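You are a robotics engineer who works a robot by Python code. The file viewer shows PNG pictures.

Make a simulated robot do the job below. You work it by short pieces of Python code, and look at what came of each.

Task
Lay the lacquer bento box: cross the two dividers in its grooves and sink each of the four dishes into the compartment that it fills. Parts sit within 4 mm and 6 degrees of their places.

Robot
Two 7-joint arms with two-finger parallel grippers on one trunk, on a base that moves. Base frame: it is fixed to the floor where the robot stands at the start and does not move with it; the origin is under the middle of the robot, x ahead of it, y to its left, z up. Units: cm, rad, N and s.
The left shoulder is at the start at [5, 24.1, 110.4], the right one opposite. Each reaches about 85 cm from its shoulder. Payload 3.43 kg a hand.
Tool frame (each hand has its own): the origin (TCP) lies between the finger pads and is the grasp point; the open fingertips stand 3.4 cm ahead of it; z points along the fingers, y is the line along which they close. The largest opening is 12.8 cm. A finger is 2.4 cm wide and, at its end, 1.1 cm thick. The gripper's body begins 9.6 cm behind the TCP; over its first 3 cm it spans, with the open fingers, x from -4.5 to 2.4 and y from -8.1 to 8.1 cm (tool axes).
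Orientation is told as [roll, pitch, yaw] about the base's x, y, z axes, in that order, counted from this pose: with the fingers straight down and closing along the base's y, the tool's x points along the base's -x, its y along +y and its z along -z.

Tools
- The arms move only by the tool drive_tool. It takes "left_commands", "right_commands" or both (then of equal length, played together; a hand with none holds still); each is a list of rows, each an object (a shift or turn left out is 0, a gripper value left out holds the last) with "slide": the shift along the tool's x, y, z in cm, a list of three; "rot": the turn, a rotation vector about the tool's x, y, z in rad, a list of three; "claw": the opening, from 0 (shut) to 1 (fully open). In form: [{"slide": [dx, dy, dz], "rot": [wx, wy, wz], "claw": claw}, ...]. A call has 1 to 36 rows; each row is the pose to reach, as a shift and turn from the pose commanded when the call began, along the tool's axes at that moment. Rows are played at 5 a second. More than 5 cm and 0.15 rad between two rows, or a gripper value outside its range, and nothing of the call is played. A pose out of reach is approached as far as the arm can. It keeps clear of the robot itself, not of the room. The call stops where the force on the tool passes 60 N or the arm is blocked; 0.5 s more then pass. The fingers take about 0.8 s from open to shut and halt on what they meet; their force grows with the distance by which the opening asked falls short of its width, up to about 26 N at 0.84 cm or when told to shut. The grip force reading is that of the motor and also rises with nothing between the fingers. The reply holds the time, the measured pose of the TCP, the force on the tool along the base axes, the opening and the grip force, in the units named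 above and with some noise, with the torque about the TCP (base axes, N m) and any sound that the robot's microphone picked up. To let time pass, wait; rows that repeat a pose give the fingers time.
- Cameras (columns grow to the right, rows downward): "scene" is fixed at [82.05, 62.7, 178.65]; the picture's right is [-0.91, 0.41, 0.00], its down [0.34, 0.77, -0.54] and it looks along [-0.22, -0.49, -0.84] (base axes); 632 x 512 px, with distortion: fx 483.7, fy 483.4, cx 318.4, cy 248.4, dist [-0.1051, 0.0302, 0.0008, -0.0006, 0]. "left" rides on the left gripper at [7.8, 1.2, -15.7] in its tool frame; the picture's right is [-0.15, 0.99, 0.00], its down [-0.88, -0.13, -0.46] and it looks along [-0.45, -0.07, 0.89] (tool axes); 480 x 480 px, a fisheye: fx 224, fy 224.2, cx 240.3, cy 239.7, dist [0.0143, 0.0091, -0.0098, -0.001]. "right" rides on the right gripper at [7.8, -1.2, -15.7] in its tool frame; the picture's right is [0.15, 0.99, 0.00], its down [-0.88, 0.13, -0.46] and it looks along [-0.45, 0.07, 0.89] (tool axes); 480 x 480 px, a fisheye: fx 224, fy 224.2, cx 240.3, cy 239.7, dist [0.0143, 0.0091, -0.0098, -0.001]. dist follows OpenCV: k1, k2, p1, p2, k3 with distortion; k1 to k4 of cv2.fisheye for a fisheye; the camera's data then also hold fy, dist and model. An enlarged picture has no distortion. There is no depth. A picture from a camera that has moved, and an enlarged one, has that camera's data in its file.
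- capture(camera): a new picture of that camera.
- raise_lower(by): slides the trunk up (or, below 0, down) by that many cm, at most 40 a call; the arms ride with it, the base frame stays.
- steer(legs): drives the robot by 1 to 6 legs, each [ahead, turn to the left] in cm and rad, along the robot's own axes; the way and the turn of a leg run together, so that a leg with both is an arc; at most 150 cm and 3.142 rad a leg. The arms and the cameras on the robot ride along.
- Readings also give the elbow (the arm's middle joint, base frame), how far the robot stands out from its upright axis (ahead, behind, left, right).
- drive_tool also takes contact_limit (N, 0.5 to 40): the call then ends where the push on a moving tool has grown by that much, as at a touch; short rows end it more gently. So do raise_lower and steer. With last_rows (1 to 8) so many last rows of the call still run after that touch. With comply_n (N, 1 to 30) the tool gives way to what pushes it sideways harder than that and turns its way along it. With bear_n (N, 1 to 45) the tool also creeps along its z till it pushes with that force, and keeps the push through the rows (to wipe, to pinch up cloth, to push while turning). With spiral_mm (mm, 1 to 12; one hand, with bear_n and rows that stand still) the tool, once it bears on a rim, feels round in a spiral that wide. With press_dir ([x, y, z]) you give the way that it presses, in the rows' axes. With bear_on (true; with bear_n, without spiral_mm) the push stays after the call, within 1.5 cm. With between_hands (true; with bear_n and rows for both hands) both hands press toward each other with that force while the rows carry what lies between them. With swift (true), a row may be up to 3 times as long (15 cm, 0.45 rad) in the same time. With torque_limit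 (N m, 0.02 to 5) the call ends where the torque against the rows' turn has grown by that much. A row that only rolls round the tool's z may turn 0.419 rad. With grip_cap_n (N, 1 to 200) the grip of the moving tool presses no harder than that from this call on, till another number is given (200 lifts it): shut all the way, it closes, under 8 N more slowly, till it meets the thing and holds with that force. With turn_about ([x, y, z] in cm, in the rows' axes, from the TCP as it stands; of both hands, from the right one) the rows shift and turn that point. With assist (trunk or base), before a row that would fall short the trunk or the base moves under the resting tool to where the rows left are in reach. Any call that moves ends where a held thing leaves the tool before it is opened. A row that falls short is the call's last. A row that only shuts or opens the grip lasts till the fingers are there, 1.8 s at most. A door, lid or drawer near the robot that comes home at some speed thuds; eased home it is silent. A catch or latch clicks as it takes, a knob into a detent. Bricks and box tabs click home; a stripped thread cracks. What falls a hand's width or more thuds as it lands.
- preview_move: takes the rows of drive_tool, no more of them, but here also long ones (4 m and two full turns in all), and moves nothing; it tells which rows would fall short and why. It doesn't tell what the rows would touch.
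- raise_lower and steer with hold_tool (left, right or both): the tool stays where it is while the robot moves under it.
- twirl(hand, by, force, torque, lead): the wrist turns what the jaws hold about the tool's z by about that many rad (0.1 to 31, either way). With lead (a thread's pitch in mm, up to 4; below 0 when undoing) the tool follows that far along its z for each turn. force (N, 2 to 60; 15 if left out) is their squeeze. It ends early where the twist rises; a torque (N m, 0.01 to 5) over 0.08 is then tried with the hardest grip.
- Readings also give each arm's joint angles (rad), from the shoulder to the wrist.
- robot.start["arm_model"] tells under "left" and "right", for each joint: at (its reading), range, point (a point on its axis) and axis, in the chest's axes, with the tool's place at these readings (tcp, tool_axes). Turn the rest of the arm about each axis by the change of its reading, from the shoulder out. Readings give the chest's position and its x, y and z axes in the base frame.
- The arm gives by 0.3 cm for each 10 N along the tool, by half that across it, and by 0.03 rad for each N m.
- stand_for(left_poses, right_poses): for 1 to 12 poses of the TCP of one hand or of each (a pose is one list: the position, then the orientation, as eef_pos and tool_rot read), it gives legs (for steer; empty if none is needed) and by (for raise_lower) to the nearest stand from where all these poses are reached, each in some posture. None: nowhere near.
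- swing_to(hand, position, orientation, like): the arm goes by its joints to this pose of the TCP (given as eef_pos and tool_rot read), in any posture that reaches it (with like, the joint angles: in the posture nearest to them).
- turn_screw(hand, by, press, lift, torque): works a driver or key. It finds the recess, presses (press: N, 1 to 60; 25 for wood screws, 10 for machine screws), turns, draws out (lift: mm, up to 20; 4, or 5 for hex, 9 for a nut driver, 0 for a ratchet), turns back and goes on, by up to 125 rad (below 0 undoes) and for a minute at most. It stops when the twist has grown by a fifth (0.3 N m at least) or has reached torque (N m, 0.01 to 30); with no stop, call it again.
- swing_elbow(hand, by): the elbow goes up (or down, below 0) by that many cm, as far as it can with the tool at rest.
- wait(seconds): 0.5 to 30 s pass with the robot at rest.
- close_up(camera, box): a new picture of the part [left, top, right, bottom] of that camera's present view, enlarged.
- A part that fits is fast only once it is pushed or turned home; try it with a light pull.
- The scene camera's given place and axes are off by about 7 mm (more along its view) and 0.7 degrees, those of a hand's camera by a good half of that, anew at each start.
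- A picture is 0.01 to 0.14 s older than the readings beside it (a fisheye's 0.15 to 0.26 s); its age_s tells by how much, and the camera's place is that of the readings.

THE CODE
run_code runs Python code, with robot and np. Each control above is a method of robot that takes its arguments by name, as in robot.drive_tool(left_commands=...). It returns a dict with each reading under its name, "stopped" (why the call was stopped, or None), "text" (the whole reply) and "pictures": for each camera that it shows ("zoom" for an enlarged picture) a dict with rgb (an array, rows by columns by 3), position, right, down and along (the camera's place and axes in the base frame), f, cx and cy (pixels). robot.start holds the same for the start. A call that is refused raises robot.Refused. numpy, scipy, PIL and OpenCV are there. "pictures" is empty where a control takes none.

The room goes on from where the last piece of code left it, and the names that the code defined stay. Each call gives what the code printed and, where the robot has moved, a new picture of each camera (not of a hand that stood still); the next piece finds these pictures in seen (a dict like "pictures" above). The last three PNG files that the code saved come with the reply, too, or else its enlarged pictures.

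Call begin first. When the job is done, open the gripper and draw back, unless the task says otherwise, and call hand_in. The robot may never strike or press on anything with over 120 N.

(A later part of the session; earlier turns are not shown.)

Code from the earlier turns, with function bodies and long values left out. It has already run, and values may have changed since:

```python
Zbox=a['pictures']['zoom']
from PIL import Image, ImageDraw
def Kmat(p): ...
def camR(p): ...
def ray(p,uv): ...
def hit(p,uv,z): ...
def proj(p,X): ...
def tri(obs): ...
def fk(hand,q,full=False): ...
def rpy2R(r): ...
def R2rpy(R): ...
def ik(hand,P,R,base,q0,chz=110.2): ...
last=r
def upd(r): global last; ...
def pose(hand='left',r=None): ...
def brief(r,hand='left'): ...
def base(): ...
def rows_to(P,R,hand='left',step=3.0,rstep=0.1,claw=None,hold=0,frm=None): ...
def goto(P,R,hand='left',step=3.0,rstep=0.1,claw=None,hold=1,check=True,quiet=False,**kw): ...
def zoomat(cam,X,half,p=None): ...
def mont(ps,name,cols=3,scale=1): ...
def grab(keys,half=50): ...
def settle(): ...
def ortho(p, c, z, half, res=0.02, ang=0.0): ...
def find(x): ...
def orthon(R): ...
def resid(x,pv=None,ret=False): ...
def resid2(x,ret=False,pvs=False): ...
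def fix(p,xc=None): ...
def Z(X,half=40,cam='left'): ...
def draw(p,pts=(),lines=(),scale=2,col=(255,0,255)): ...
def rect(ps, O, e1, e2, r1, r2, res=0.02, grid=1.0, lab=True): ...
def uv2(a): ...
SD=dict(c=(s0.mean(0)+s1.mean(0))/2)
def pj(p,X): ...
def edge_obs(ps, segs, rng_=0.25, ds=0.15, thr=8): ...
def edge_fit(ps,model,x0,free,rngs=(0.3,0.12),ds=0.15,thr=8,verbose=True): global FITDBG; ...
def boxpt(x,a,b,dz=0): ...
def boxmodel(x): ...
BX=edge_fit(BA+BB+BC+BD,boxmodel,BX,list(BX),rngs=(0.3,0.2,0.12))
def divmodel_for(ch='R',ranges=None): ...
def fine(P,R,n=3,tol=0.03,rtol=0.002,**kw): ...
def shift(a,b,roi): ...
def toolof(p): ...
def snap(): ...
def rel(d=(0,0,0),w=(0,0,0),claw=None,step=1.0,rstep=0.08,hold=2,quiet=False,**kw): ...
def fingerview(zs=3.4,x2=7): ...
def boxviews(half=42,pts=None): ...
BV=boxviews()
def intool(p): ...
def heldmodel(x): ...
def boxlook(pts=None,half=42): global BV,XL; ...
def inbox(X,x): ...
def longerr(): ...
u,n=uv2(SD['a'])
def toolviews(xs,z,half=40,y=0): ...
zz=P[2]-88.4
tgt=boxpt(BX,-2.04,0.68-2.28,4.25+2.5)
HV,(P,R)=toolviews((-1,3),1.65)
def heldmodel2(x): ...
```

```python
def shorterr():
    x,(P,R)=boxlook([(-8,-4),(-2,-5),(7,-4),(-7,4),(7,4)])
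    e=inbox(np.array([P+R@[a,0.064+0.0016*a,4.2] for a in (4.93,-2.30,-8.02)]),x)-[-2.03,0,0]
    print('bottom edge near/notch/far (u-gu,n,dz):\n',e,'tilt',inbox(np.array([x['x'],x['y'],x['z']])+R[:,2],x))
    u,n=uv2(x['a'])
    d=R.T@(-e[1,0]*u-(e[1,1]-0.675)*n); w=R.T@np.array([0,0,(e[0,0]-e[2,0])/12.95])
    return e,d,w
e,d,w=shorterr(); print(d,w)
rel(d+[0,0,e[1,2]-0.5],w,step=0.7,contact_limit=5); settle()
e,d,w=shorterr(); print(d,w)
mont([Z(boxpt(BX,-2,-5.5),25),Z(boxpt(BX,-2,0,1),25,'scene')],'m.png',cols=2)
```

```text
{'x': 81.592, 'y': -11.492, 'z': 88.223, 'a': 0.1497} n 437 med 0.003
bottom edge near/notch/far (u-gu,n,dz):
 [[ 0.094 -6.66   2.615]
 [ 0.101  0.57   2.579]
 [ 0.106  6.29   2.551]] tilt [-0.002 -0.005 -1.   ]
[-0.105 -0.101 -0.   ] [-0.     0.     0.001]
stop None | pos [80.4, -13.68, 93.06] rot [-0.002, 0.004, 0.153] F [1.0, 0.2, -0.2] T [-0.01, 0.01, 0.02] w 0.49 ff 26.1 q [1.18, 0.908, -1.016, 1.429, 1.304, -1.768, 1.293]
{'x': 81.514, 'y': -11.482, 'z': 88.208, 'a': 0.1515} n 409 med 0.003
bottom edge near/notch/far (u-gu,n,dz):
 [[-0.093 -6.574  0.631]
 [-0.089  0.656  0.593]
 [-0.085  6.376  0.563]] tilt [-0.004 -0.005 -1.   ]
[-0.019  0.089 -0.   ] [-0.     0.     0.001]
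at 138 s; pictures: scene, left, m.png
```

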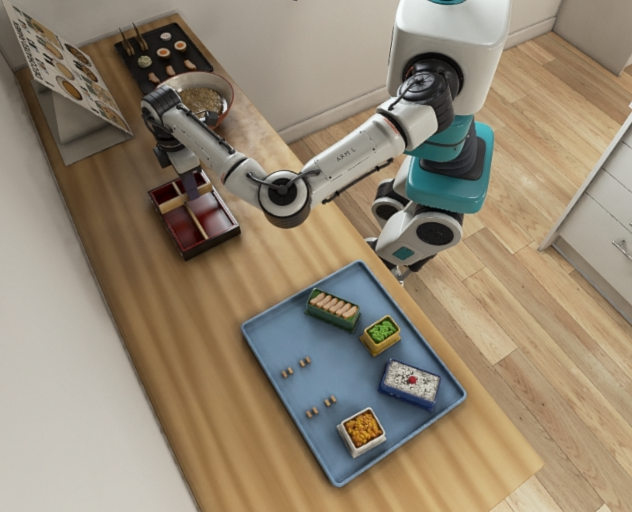

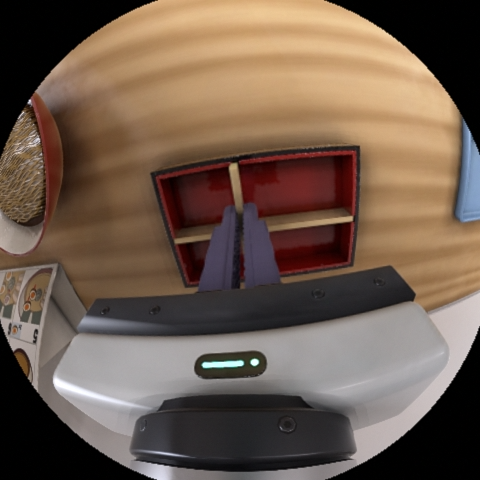

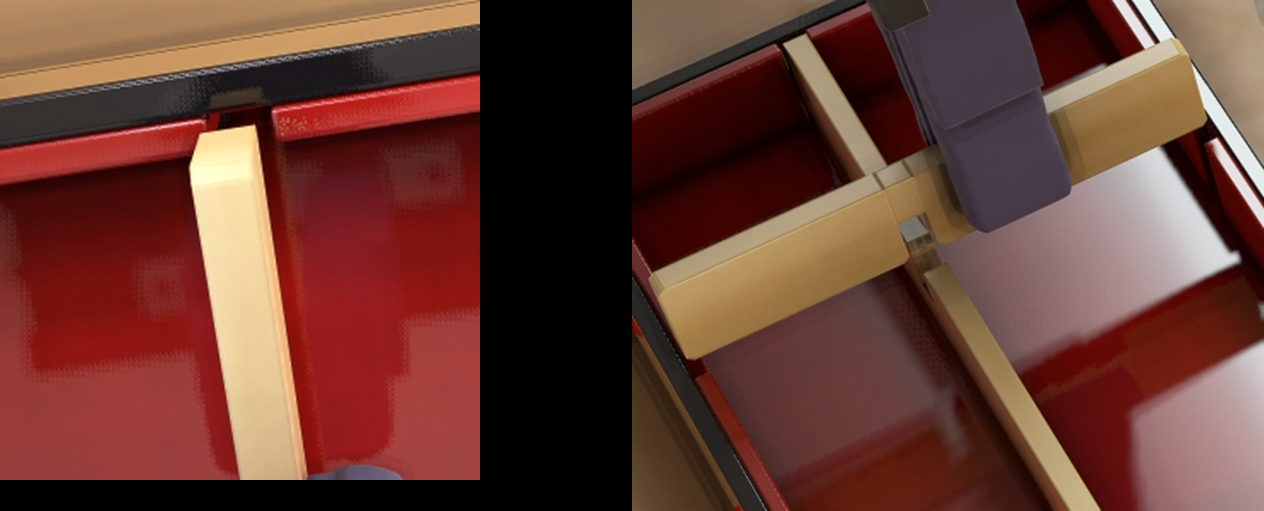

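```python
rel([-0.04,0.07,0.35],contact_limit=4); settle()
e,d,w=shorterr(); print(d,w)
mont([Z(boxpt(BX,-2,-5.5),25),Z(boxpt(BX,-2,0,1),25,'scene')],'m.png',cols=2)
```

```text
stop None | pos [80.35, -13.7, 92.77] rot [-0.002, 0.004, 0.153] F [-0.4, 0.0, -2.0] T [0.01, 0.0, -0.01] w 0.49 ff 26.2 q [1.173, 0.913, -1.016, 1.436, 1.304, -1.763, 1.293]
{'x': 81.516, 'y': -11.459, 'z': 88.167, 'a': 0.1502} n 408 med 0.003
bottom edge near/notch/far (u-gu,n,dz):
 [[ 0.048 -6.602  0.331]
 [ 0.054  0.628  0.289]
 [ 0.059  6.348  0.256]] tilt [-0.004 -0.006 -1.   ]
[-0.047 -0.055 -0.   ] [-0.     0.     0.001]
at 140 s; pictures: scene, left, m.png
```

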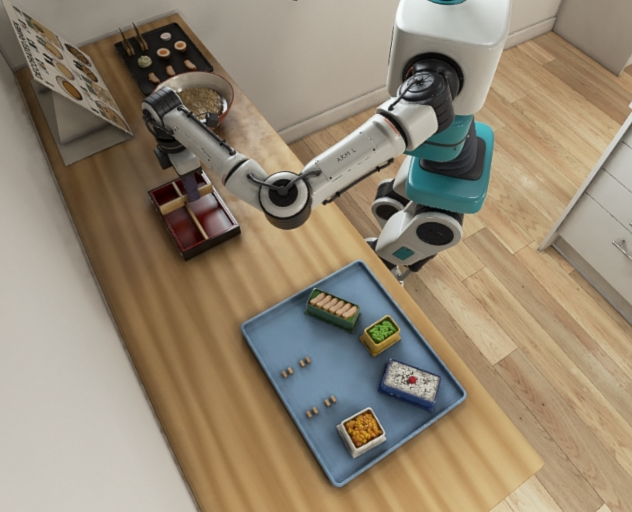

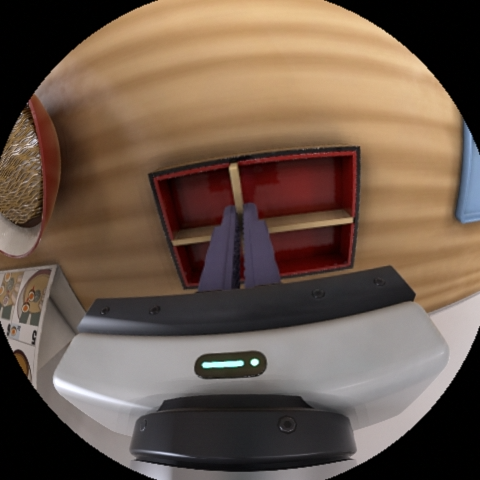

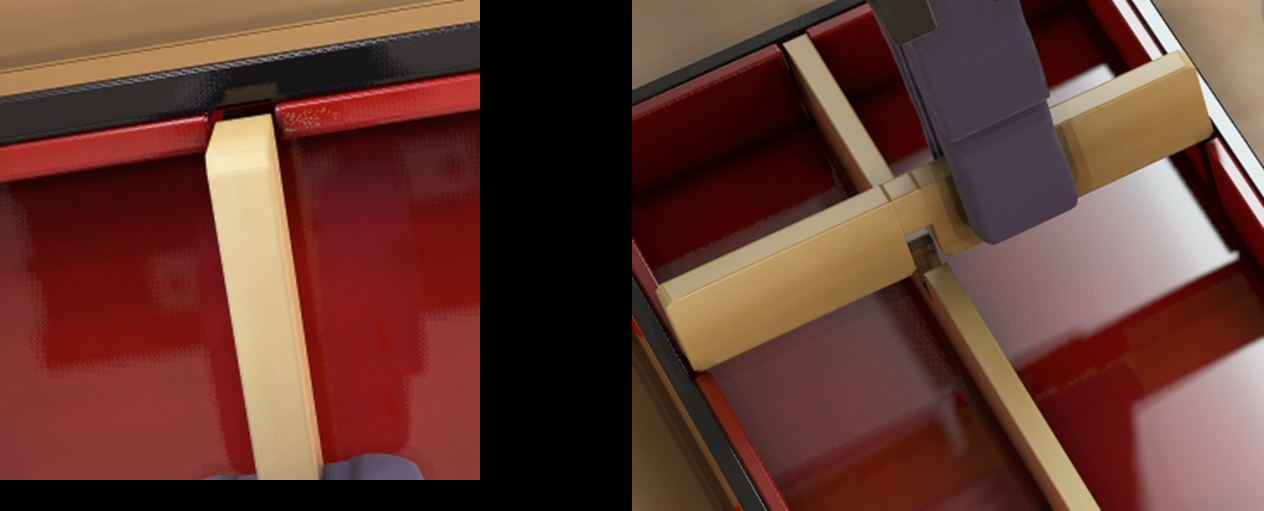

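```python
rows=[dict(slide=[-0.07,-0.035,z]) for z in (0.1,0.2,0.3,0.45,0.6,0.8,1.0)]
r=upd(robot.drive_tool(left_commands=rows,contact_limit=4)); brief(r); settle(); brief(last)
e,d,w=shorterr(); print(d,w)
mont([Z(boxpt(BX,-2,-5.5),25),Z(boxpt(BX,-2,0,1),25,'scene')],'m.png',cols=2)
```

```text
stop stopped in row 5 (left hand): the force on the tool changed by as much as was asked; the commanded pose now lies on the row's line, as far along as the tool got | pos [80.42, -13.57, 92.47] rot [-0.004, 0.004, 0.153] F [0.1, -0.4, 1.2] T [0.01, -0.03, 0.03] w 0.49 ff 26.8 q [1.168, 0.909, -1.016, 1.428, 1.299, -1.758, 1.288]
stop None | pos [80.41, -13.58, 92.46] rot [-0.002, 0.004, 0.153] F [0.3, -0.6, -0.2] T [-0.02, 0.0, -0.02] w 0.49 ff 26.1 q [1.168, 0.909, -1.016, 1.428, 1.299, -1.758, 1.29]
{'x': 81.566, 'y': -11.402, 'z': 88.133, 'a': 0.1518} n 406 med 0.004
bottom edge near/notch/far (u-gu,n,dz):
 [[-0.03  -6.487  0.036]
 [-0.023  0.743  0.004]
 [-0.018  6.463 -0.021]] tilt [-0.001 -0.004 -1.   ]
[0.068 0.024 0.   ] [-0.     0.     0.001]
at 142 s; pictures: scene, m.png
```

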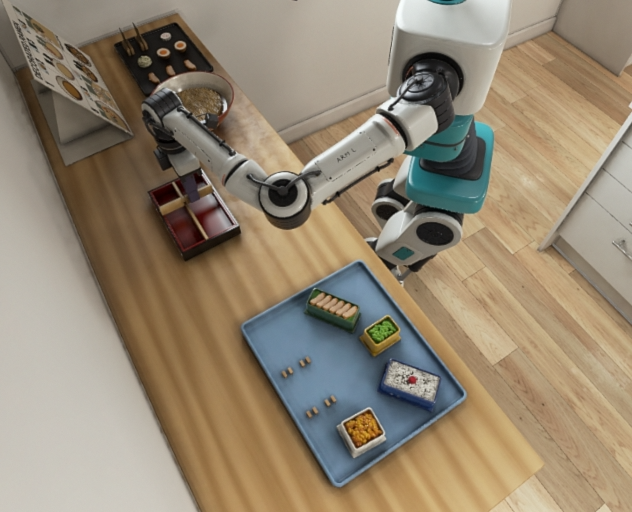

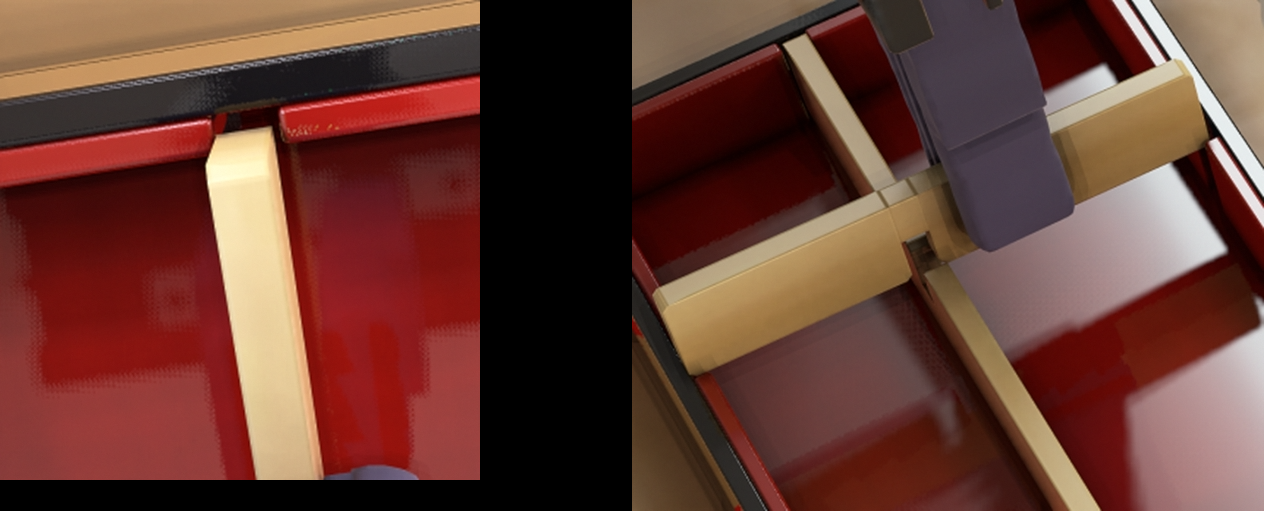

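```python
rel([0.03,0.04,-0.03],hold=2); settle()
e,d,w=shorterr(); print(d,w)
mont([Z(boxpt(BX,-2,-6.2),14),Z(boxpt(BX,-2,6.3,0),12,'scene')],'m.png',cols=2)
```

```text
stop None | pos [80.41, -13.58, 92.46] rot [-0.004, 0.004, 0.153] F [-0.4, 0.3, 0.1] T [-0.01, 0.01, 0.0] w 0.49 ff 25.9 q [1.168, 0.909, -1.016, 1.428, 1.299, -1.758, 1.29]
{'x': 81.561, 'y': -11.397, 'z': 88.126, 'a': 0.1517} n 407 med 0.004
bottom edge near/notch/far (u-gu,n,dz):
 [[-0.029 -6.488  0.042]
 [-0.022  0.742  0.008]
 [-0.017  6.462 -0.02 ]] tilt [-0.001 -0.005 -1.   ]
[0.067 0.023 0.   ] [-0.     0.     0.001]
at 143 s; pictures: scene, m.png
```

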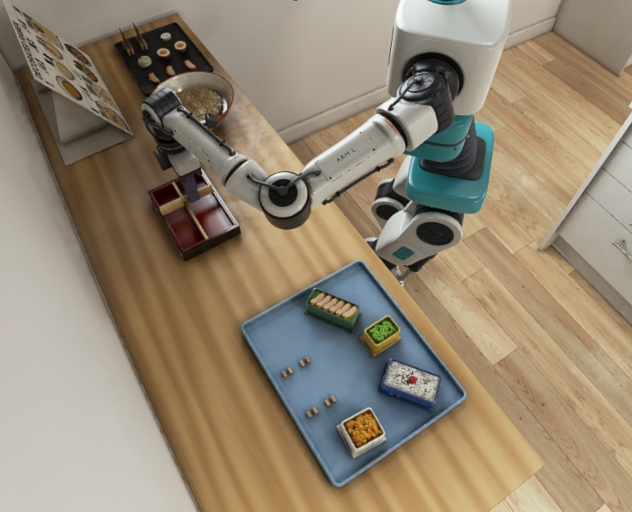

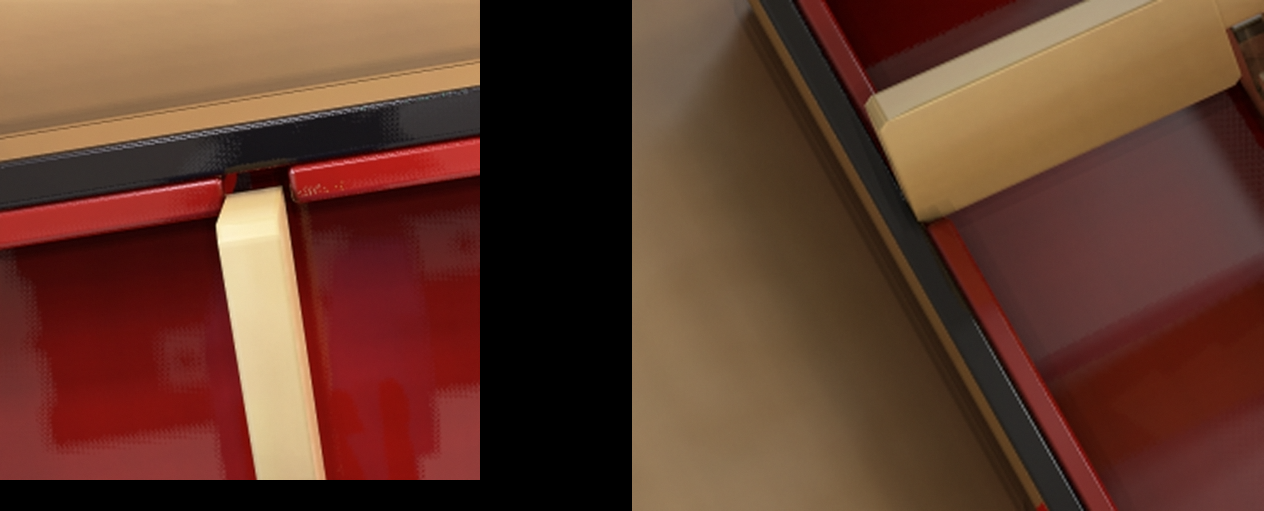

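```python
r0=upd(robot.wait(seconds=2)); brief(r0)
r=upd(robot.drive_tool(left_commands=[dict(slide=[0,0,0])]*8,bear_n=3)); brief(r); print(r['text'])
r1=upd(robot.wait(seconds=1.5)); brief(r1)
e,d,w=shorterr(); print(d,w)
HV,(P,R)=toolviews((3,),1.65)
HD=edge_fit(HV,heldmodel2,dict(y=0.06,a=0.002,e=4.95),['y','a','e'],rngs=(0.12,0.06),ds=0.05)
mont([Z(boxpt(BX,-2,-5.5),25),Z(boxpt(BX,-2,0,1),25,'scene')],'m.png',cols=2)
```

```text
stop None | pos [80.41, -13.58, 92.46] rot [-0.002, 0.004, 0.153] F [-0.6, 0.6, -0.3] T [0.0, -0.01, 0.01] w 0.49 ff 25.9 q [1.168, 0.909, -1.016, 1.428, 1.299, -1.758, 1.29]
stop None | pos [80.41, -13.66, 92.38] rot [-0.003, 0.0, 0.151] F [-1.2, 0.0, 2.9] T [0.02, -0.14, 0.0] w 0.49 ff 25.9 q [1.166, 0.909, -1.016, 1.435, 1.293, -1.754, 1.293]
clock: 146.8
left_eef_pos: [80.41, -13.66, 92.38]
left_tool_rot: [-0.003, 0.0, 0.151]
left_force: [-1.2, 0.0, 2.9]
left_mean force: [-1.18, 0.33, 2.05]
left_ft_torque: [0.02, -0.14, 0.0]
left_gripper_width: 0.49
left_finger_force: 25.9
left_joint angles: [1.166, 0.909, -1.016, 1.435, 1.293, -1.754, 1.293]
left_elbow: [66.41, 12.21, 111.27]
right_eef_pos: [43.18, -34.16, 125.36]
right_tool_rot: [0.002, -0.002, -0.711]
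right_force: [1.1, 0.0, 1.1]
right_mean force: [0.04, 0.15, -0.26]
right_ft_torque: [-0.01, -0.01, 0.01]
right_gripper_width: 12.79
right_finger_force: 0.2
right_joint angles: [2.143, 0.215, -1.295, 1.398, -1.033, 2.009, -1.756]
right_elbow: [21.04, -49.52, 135.34]
left joints allow a turn about the tool's z of: [4.189, -1.745]
trunk travel left (down, up): [-35.2, 4.9]
robot x, y, heading: [17.14, -7.64, -0.714]
stands out: [58.3, 28.0, 54.4, 35.6]
chest position: [16.87, -7.79, 118.12]
chest axes: [[0.7581, -0.6521, 0.0004], [0.6521, 0.7581, 0.0003], [-0.0005, 0.0, 1.0]]
stop None | pos [80.4, -13.66, 92.37] rot [-0.003, 0.0, 0.151] F [-1.0, 0.4, 2.9] T [0.0, -0.13, -0.03] w 0.49 ff 25.5 q [1.166, 0.909, -1.016, 1.433, 1.295, -1.754, 1.292]
{'x': 81.507, 'y': -11.525, 'z': 88.199, 'a': 0.1523} n 404 med 0.004
bottom edge near/notch/far (u-gu,n,dz):
 [[-0.026 -6.526 -0.05 ]
 [-0.025  0.704 -0.061]
 [-0.024  6.424 -0.07 ]] tilt [-0.003 -0.002 -1.   ]
[ 0.029  0.025 -0.   ] [-0.  0.  0.]
{'y': 0.063, 'a': 0.0025, 'e': 4.904} n 116 med 0.004
at 148 s; pictures: scene, m.png
```

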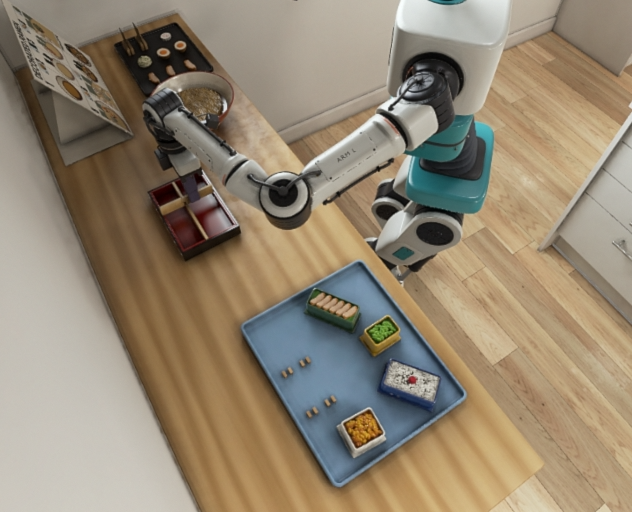

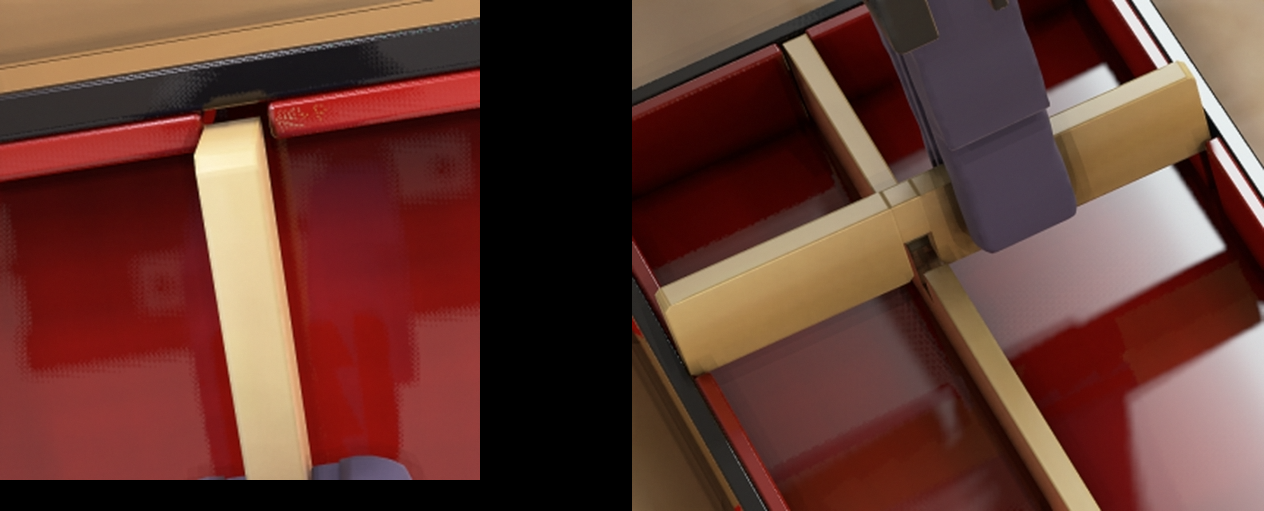

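```python
rel([0.0,0.05,-0.22],hold=2); settle()
e,d,w=shorterr(); print(d,w)
mont([Z(boxpt(BX,-2,-6.2),14)],'m.png',cols=1)
```

```text
stop None | pos [80.43, -13.64, 92.42] rot [-0.002, 0.007, 0.151] F [-3.9, -0.2, 0.7] T [-0.03, 0.02, -0.02] w 0.49 ff 26.0 q [1.168, 0.909, -1.014, 1.426, 1.3, -1.758, 1.286]
{'x': 81.694, 'y': -11.367, 'z': 88.313, 'a': 0.153} n 409 med 0.005
bottom edge near/notch/far (u-gu,n,dz):
 [[ 0.001 -6.517  0.038]
 [-0.012  0.713 -0.019]
 [-0.023  6.433 -0.063]] tilt [-0.003 -0.008 -1.   ]
[0.038 0.012 0.   ] [ 0.    -0.    -0.002]
at 150 s; pictures: scene, m.png
```

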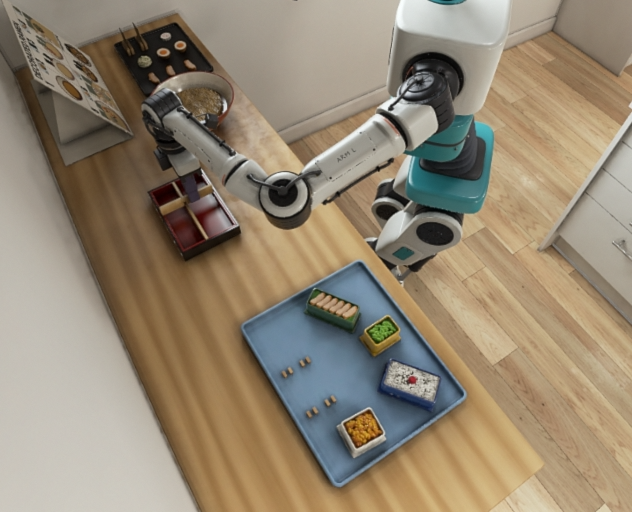

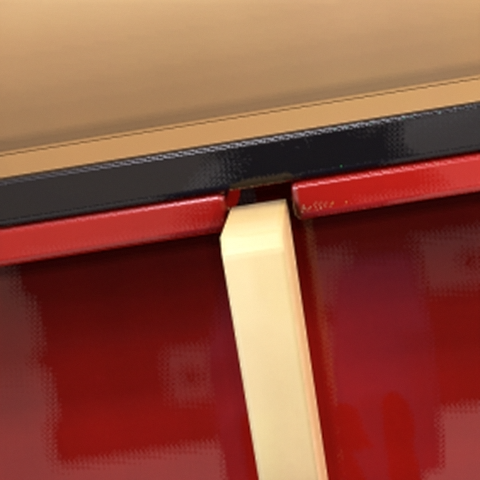

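```python
r=upd(robot.wait(seconds=2)); brief(r); print(r.get('left_mean force'))
mont([Z(boxpt(BX,-2,6.3,0),8,'scene'),Z(boxpt(BX,-2,0.7,0),8,'scene'),Z(boxpt(BX,-2,-6.3,0),8,'scene'),Z(boxpt(BX,-2,0,0),25,'right')],'m.png',cols=2)
```

```text
stop None | pos [80.46, -13.71, 92.52] rot [-0.002, 0.007, 0.153] F [-2.2, -0.3, 0.6] T [-0.02, 0.01, 0.0] w 0.49 ff 26.2 q [1.168, 0.909, -1.014, 1.426, 1.299, -1.758, 1.286]
[-2.37, -0.43, 0.99]
at 152 s; pictures: scene, m.png
```

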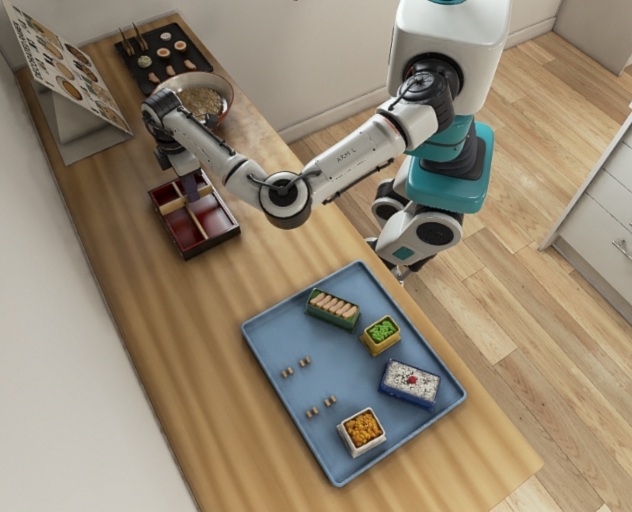

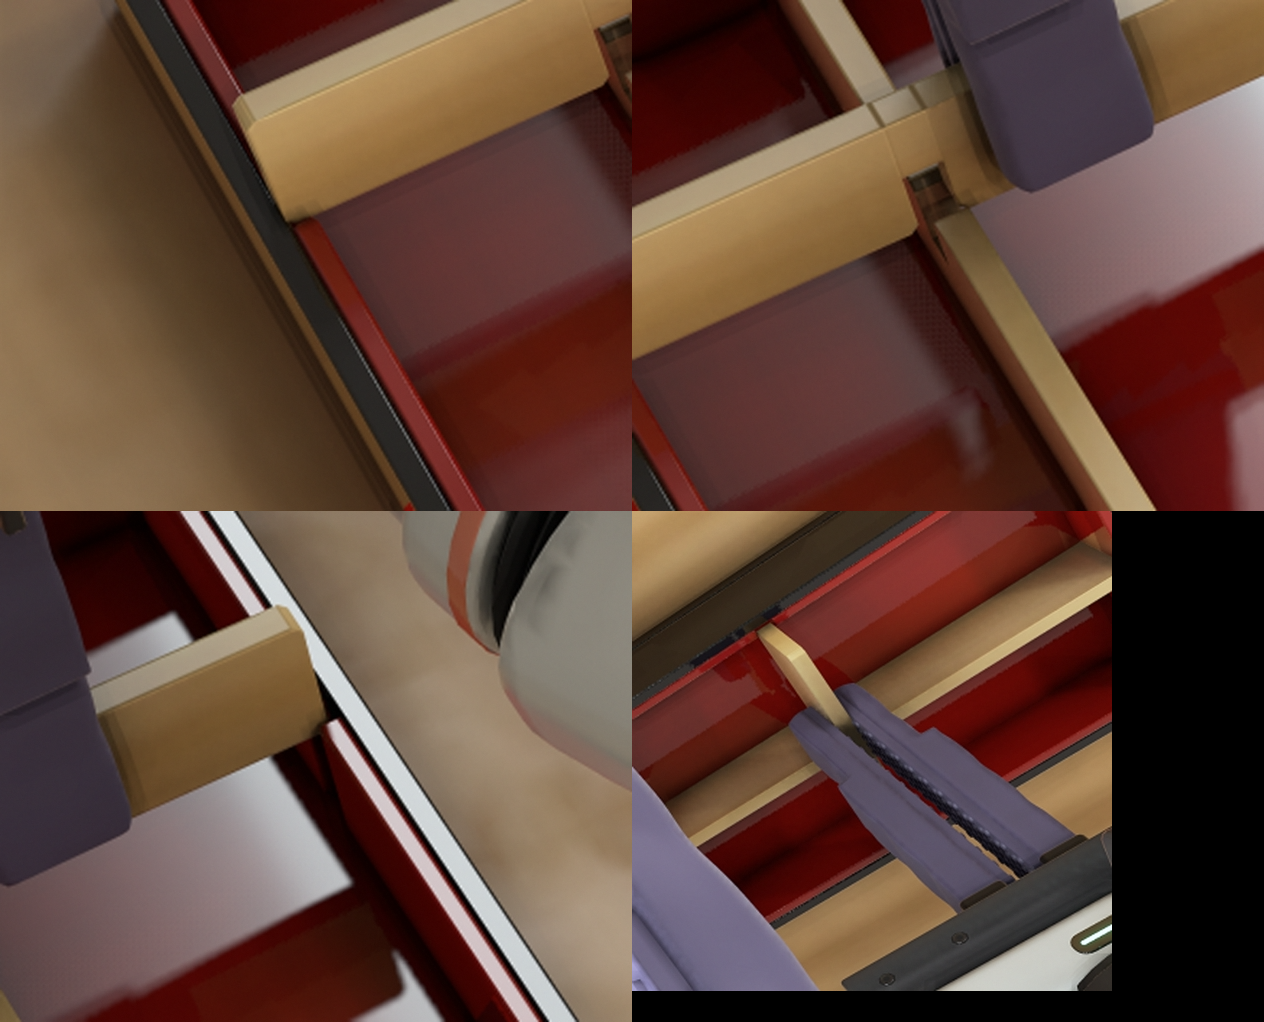

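```python
rows=[dict(slide=[0.04,y,0]) for y in (0.01,0.02,0.03,0.04,0.05,0.06,0.07,0.08,0.08,0.08)]
r=upd(robot.drive_tool(left_commands=rows,bear_n=2.5)); brief(r); print(r.get('left_mean force'))
r=upd(robot.wait(seconds=1)); print(r.get('left_mean force'),r['left_ft_torque'])
e,d,w=shorterr(); print(d,w)
mont([Z(boxpt(BX,-2,-5.5),25),Z(boxpt(BX,-2,0,1),25,'scene')],'m.png',cols=2)
```

```text
stop None | pos [80.41, -13.54, 92.45] rot [-0.004, 0.0, 0.149] F [-2.5, -3.2, 2.0] T [-0.07, -0.1, -0.05] w 0.49 ff 26.0 q [1.162, 0.915, -1.012, 1.436, 1.295, -1.751, 1.29]
[-2.18, -1.82, 2.52]
[-2.09, -1.99, 2.05] [-0.01, -0.13, -0.03]
{'x': 81.501, 'y': -11.484, 'z': 88.263, 'a': 0.1511} n 406 med 0.003
bottom edge near/notch/far (u-gu,n,dz):
 [[ 0.065 -6.496 -0.03 ]
 [ 0.06   0.734 -0.041]
 [ 0.056  6.454 -0.05 ]] tilt [-0.006 -0.001 -1.   ]
[ 0.059 -0.06   0.   ] [ 0.    -0.    -0.001]
at 155 s; pictures: scene, m.png
```

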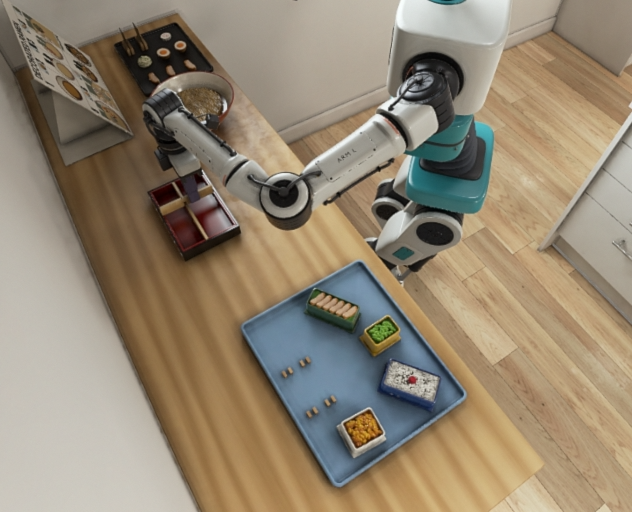

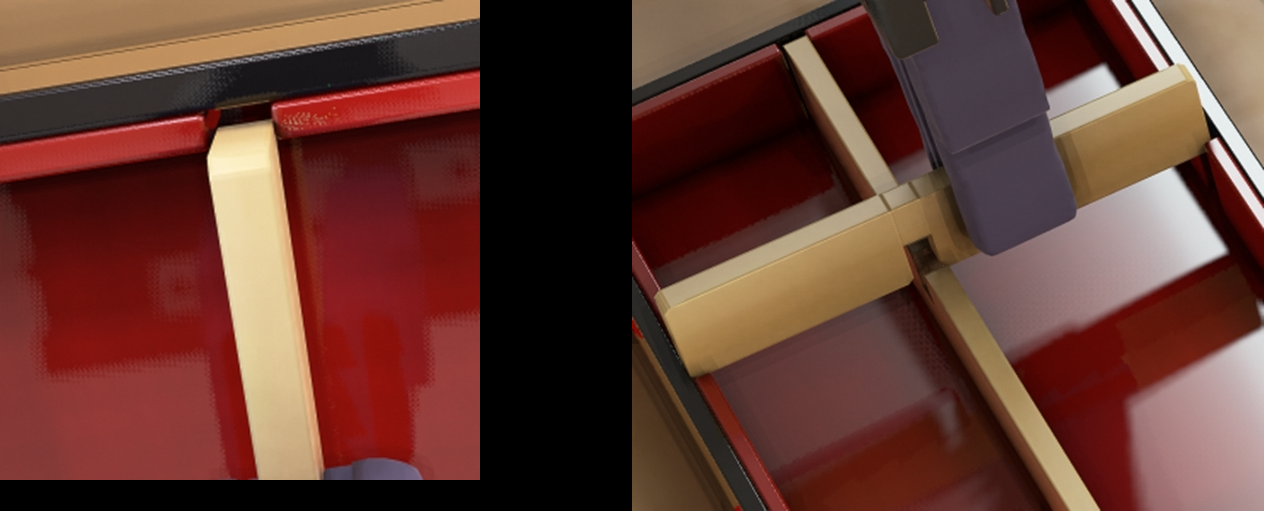

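```python
rel([0.08,-0.04,-0.25],hold=2); r=upd(robot.wait(seconds=1)); print(r.get('left_mean force'),r['left_ft_torque'])
e,d,w=shorterr(); print(d,w)
SV=[Z(boxpt(BX,a,b),40,'scene') for a,b in ((-3,0),(3,0))]
xs=dict(BX); 
c=hit(SV[0],[(0,0)],88)
# first guess from the start picture's corners
cs=hit(Zbox,[(105,165),(345,59),(514,311),(263,433)],88.17); xs.update(x=cs[:,0].mean(),y=cs[:,1].mean())
def boxmodel_s(x):
    u,n=uv2(x['a']);P=lambda a,b:boxpt(x,a,b);Lu,Ln=x['Lu'],x['Ln']
    return [s for s in boxmodel(x) if s[3]=='red']
XS=edge_fit(SV,boxmodel_s,xs,['x','y','z','a'],rngs=(0.5,0.3,0.15))
u,n=uv2(XS['a'])
a=rect(SV,boxpt(XS,0,0),n,u,(-7.5,7.5),(-5,1),0.01,grid=1)
b=rect(SV,boxpt(XS,-2.015+0.3,0),n,(0,0,-1),(-7.5,7.5),(-3.3,1.5),0.01,grid=0.5)
Image.fromarray(np.vstack([a,b])).save('m.png')
```

```text
stop None | pos [80.29, -13.58, 92.51] rot [-0.002, 0.005, 0.155] F [-0.2, 0.3, 0.0] T [0.01, 0.02, 0.0] w 0.49 ff 26.4 q [1.168, 0.909, -1.012, 1.429, 1.299, -1.761, 1.292]
[-0.19, -0.17, -0.1] [-0.02, 0.0, -0.01]
{'x': 81.554, 'y': -11.47, 'z': 88.071, 'a': 0.1501} n 404 med 0.004
bottom edge near/notch/far (u-gu,n,dz):
 [[ 0.021 -6.523  0.143]
 [ 0.023  0.707  0.096]
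 [ 0.024  6.427  0.058]] tilt [-0.002 -0.007 -1.   ]
[ 0.032 -0.023  0.   ] [-0.  0.  0.]
{'x': 81.538, 'y': -13.533, 'z': 87.402, 'a': 0.1492} n 470 med 0.005
at 157 s; pictures: scene, m.png
```

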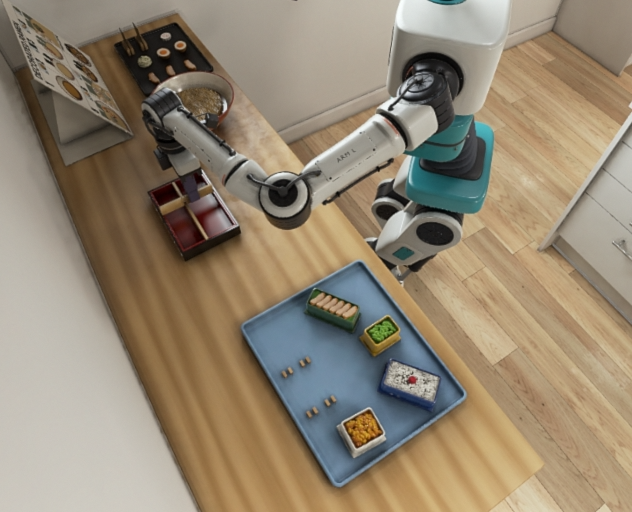

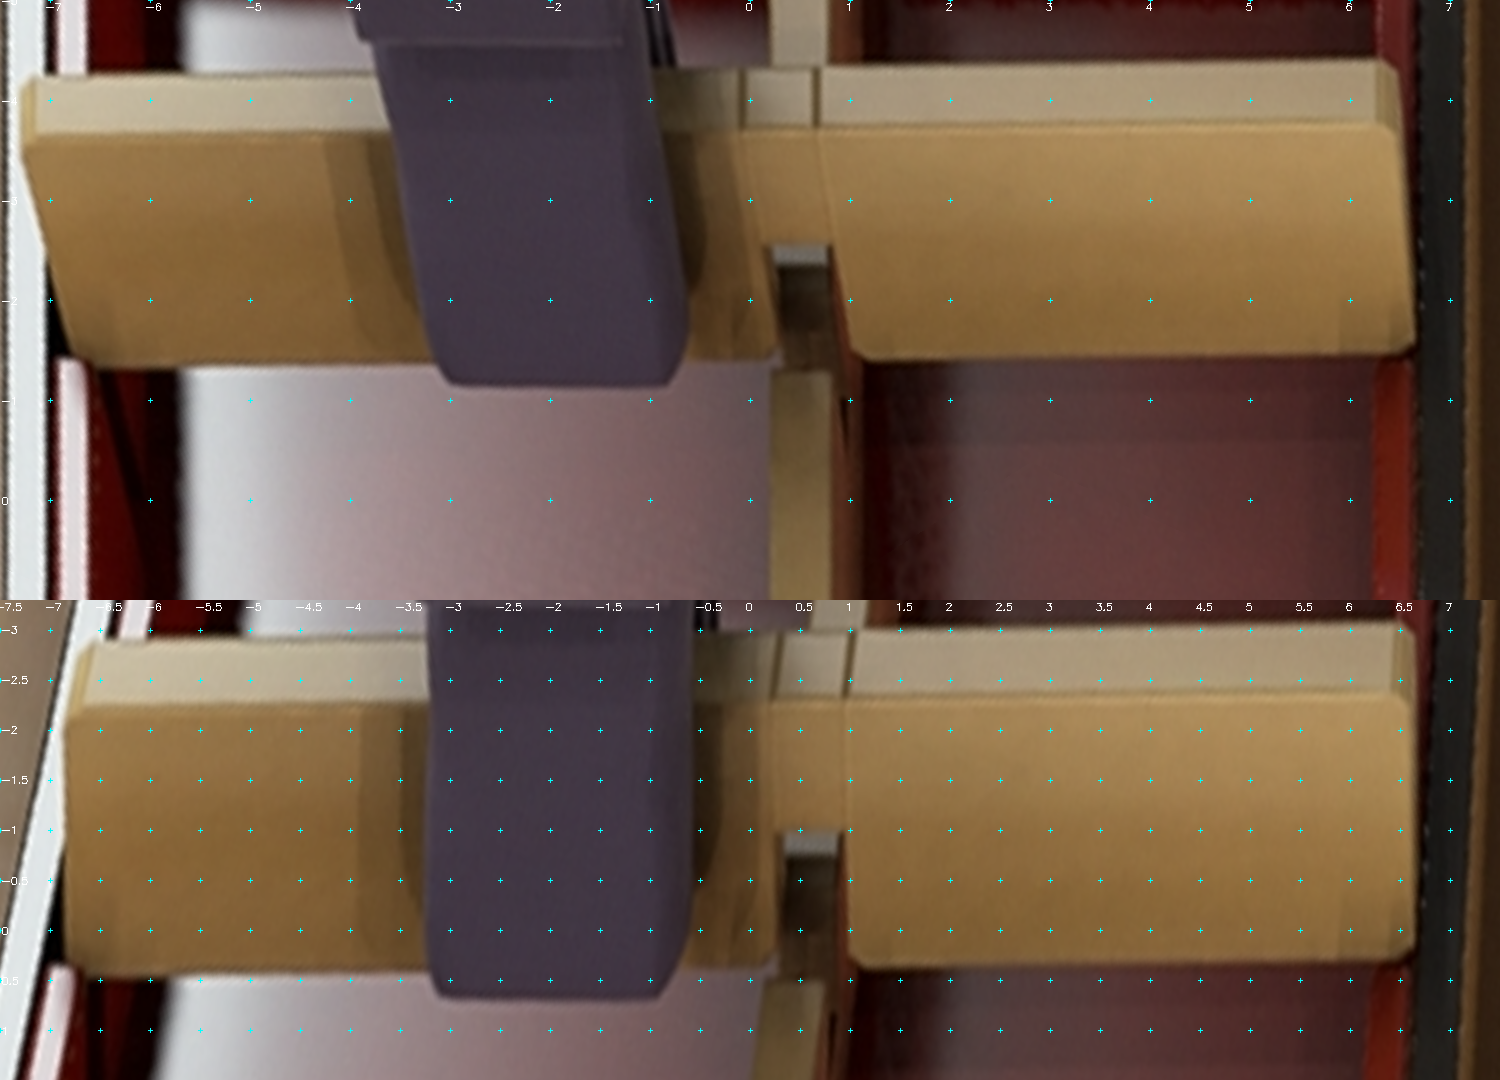

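```python
rel([0.08,0,0],hold=2); settle()
e,d,w=shorterr()
```

```text
stop None | pos [80.3, -13.69, 92.51] rot [-0.002, 0.005, 0.155] F [0.0, -0.2, 0.3] T [-0.01, -0.01, 0.0] w 0.49 ff 26.3 q [1.166, 0.911, -1.012, 1.433, 1.299, -1.761, 1.293]
{'x': 81.541, 'y': -11.594, 'z': 88.158, 'a': 0.1516} n 405 med 0.003
bottom edge near/notch/far (u-gu,n,dz):
 [[ 0.014 -6.599  0.14 ]
 [ 0.017  0.631  0.101]
 [ 0.018  6.351  0.07 ]] tilt [-0.004 -0.005 -1.   ]
at 158 s; pictures: scene, 482_zoom.png, 483_zoom.png, 484_zoom.png
```

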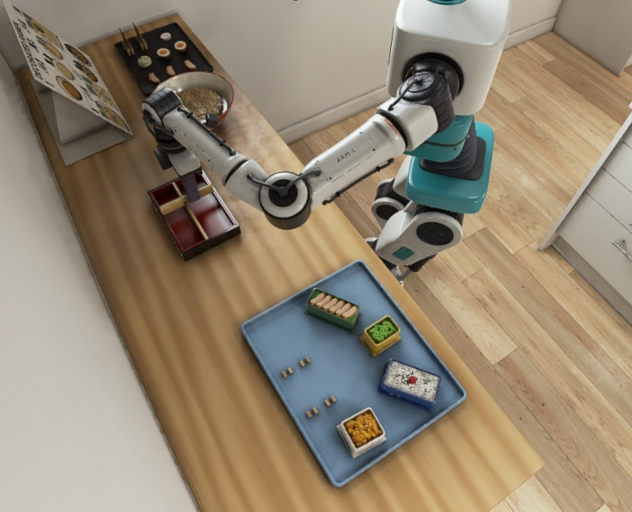

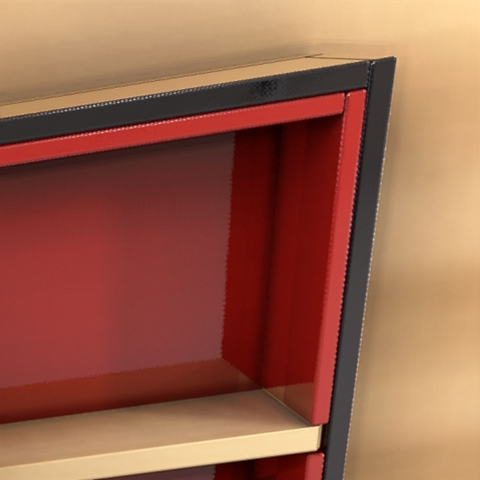

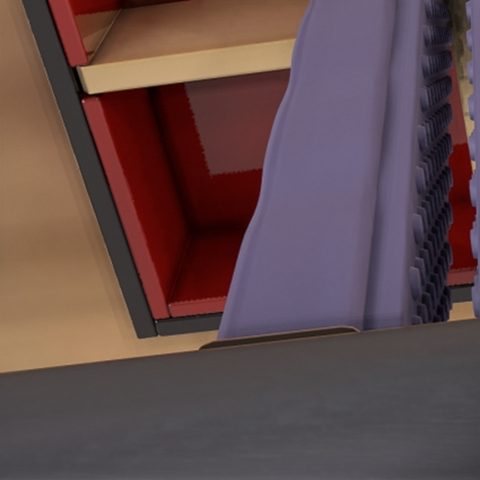

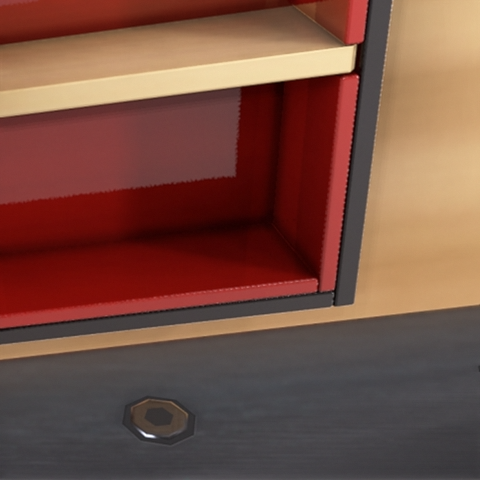

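```python
rel([0,0,0.8],step=0.1,hold=0,contact_limit=4); r=upd(robot.wait(seconds=1)); print(r.get('left_mean force'),r['left_ft_torque'])
e,d,w=shorterr()
mont([Z(boxpt(BX,-2,-5.5),25),Z(boxpt(BX,-2,0,1),25,'scene')],'m.png',cols=2)
```

```text
stop None | pos [80.27, -13.63, 91.85] rot [-0.004, 0.005, 0.155] F [0.1, -0.3, 0.4] T [-0.02, -0.01, -0.03] w 0.49 ff 25.6 q [1.15, 0.911, -1.014, 1.435, 1.293, -1.744, 1.29]
[-0.06, -0.26, 0.1] [-0.01, -0.01, 0.02]
{'x': 81.635, 'y': -11.508, 'z': 88.178, 'a': 0.1511} n 400 med 0.003
bottom edge near/notch/far (u-gu,n,dz):
 [[ 0.063 -6.618 -0.692]
 [ 0.068  0.612 -0.735]
 [ 0.071  6.332 -0.769]] tilt [-0.002 -0.006 -1.   ]
at 161 s; pictures: scene, left, m.png
```

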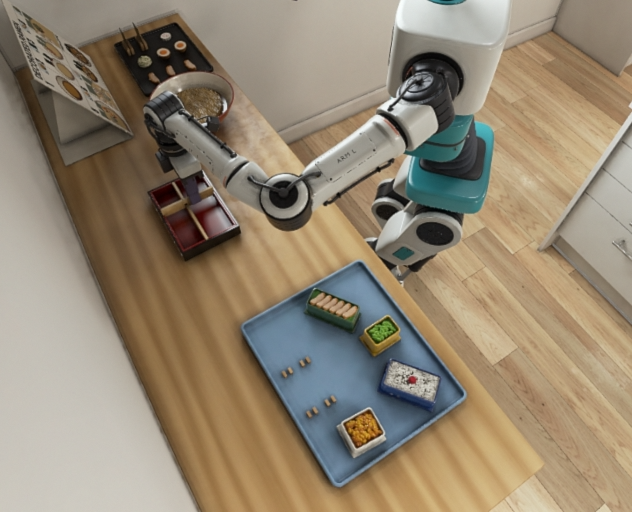

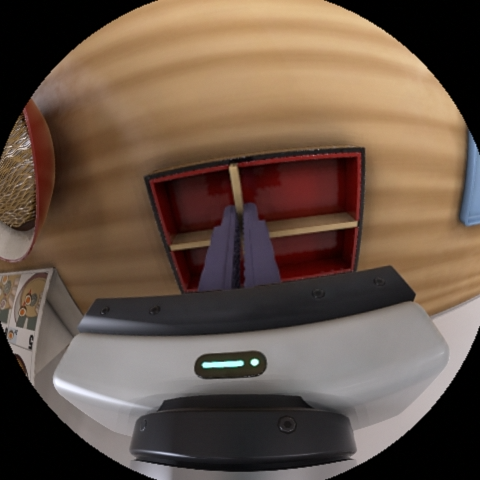

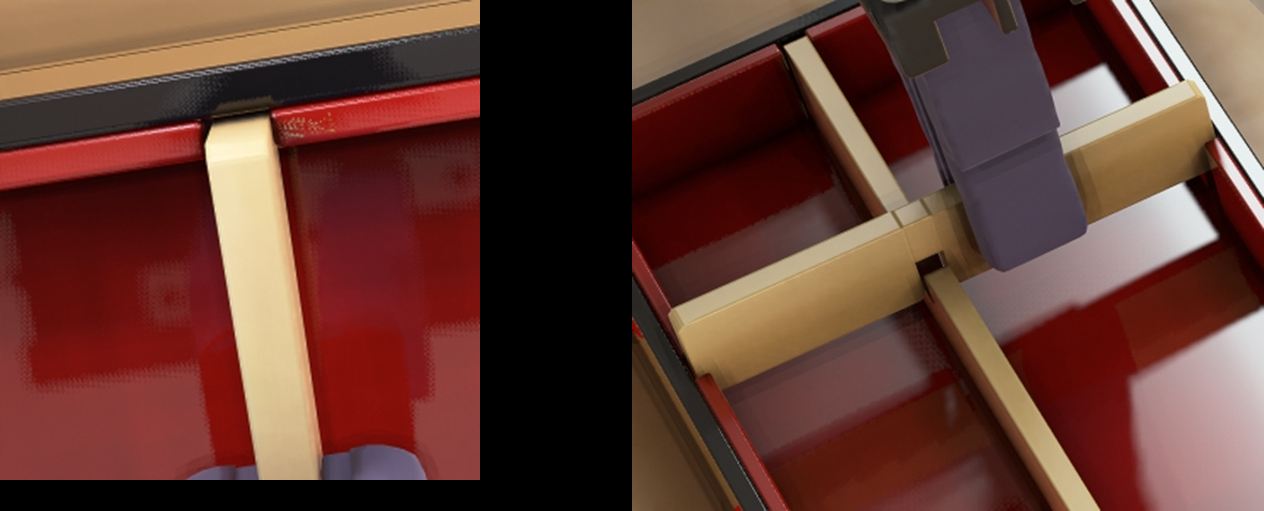

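```python
rows=[dict(slide=[-0.02,-0.06,z]) for z in np.arange(0.15,2.2,0.12)]
r=upd(robot.drive_tool(left_commands=rows,contact_limit=6)); brief(r); r=upd(robot.wait(seconds=1)); print(r.get('left_mean force'),r['left_ft_torque'])
e,d,w=shorterr()
mont([Z(boxpt(BX,-2,-5.5),25),Z(boxpt(BX,-2,0,1),25,'scene')],'m.png',cols=2)
```

```text
stop stopped in row 18 (left hand): the force on the tool changed by as much as was asked; the commanded pose now lies on the row's line, as far along as the tool got | pos [80.34, -13.57, 90.16] rot [-0.005, 0.012, 0.151] F [0.2, 0.1, 0.0] T [0.01, 0.04, -0.02] w 0.49 ff 25.9 q [1.121, 0.906, -1.016, 1.422, 1.283, -1.71, 1.283]
[0.01, -0.16, 0.29] [0.03, 0.0, 0.0]
{'x': 81.575, 'y': -11.487, 'z': 88.297, 'a': 0.1512} n 321 med 0.003
bottom edge near/notch/far (u-gu,n,dz):
 [[ 0.025 -6.675 -2.312]
 [ 0.019  0.555 -2.367]
 [ 0.015  6.275 -2.411]] tilt [ 0.003 -0.008 -1.   ]
at 166 s; pictures: scene, left, m.png
```

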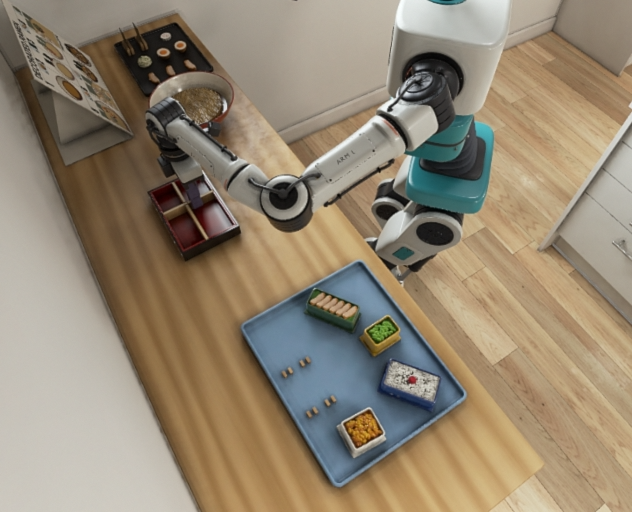

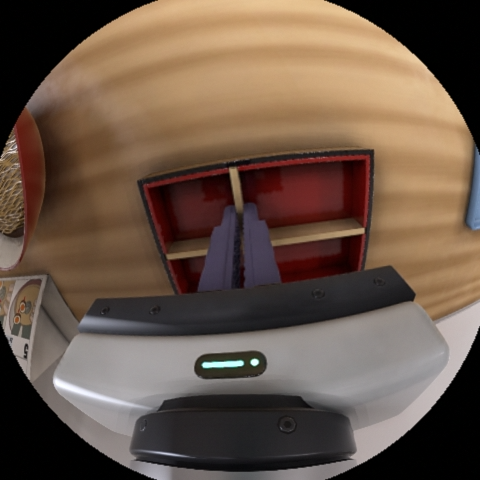

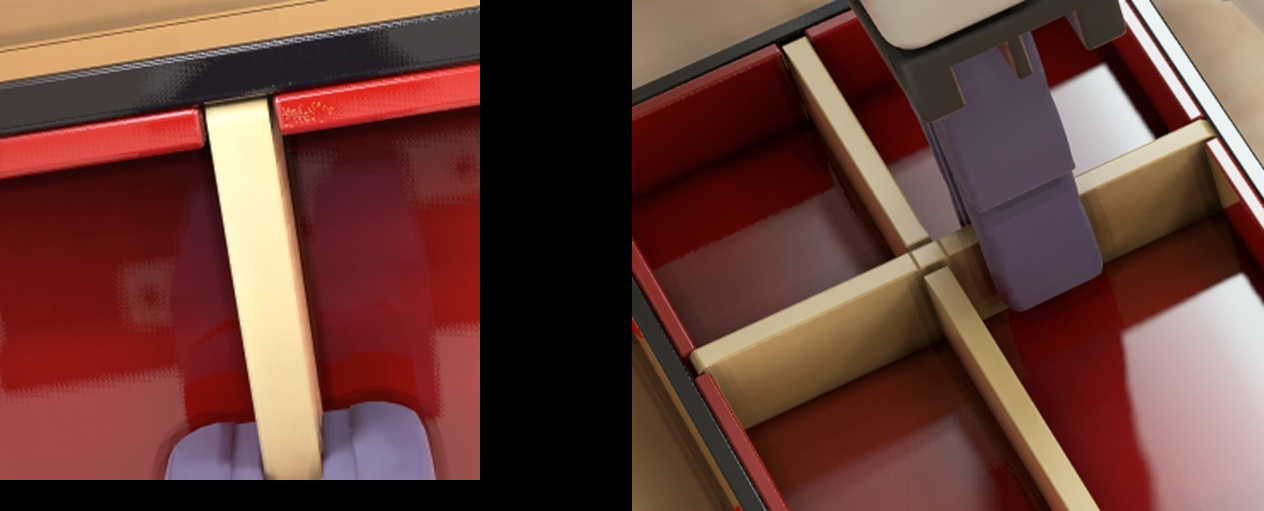

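```python
rel(claw=2.6/12.8,hold=3)
rel([0,0,-8],step=1.5,quiet=True)
rel([-6,2,0],claw=1,step=1.5,hold=4,quiet=True); settle()
x,_=boxlook()
u,n=uv2(x['a'])
Image.fromarray(rect(BV,boxpt(x,0,0),u,n,(-11,11),(-7.5,7.5),0.016)).save('m.png')
d=BV[0]['position']-boxpt(x,0,0); print(d@u,d@n,d[2])
```

```text
stop None | pos [80.32, -13.6, 90.18] rot [0.004, 0.007, 0.15] F [-1.0, 0.7, -0.1] T [-0.01, 0.05, -0.01] w 2.6 ff 0.0 q [1.122, 0.902, -1.019, 1.422, 1.278, -1.717, 1.285]
{'x': 81.482, 'y': -11.362, 'z': 88.187, 'a': 0.1512} n 532 med 0.005
1.0813186003989566 -3.0449408003178 26.169242463592894
at 172 s; pictures: scene, left, m.png
```

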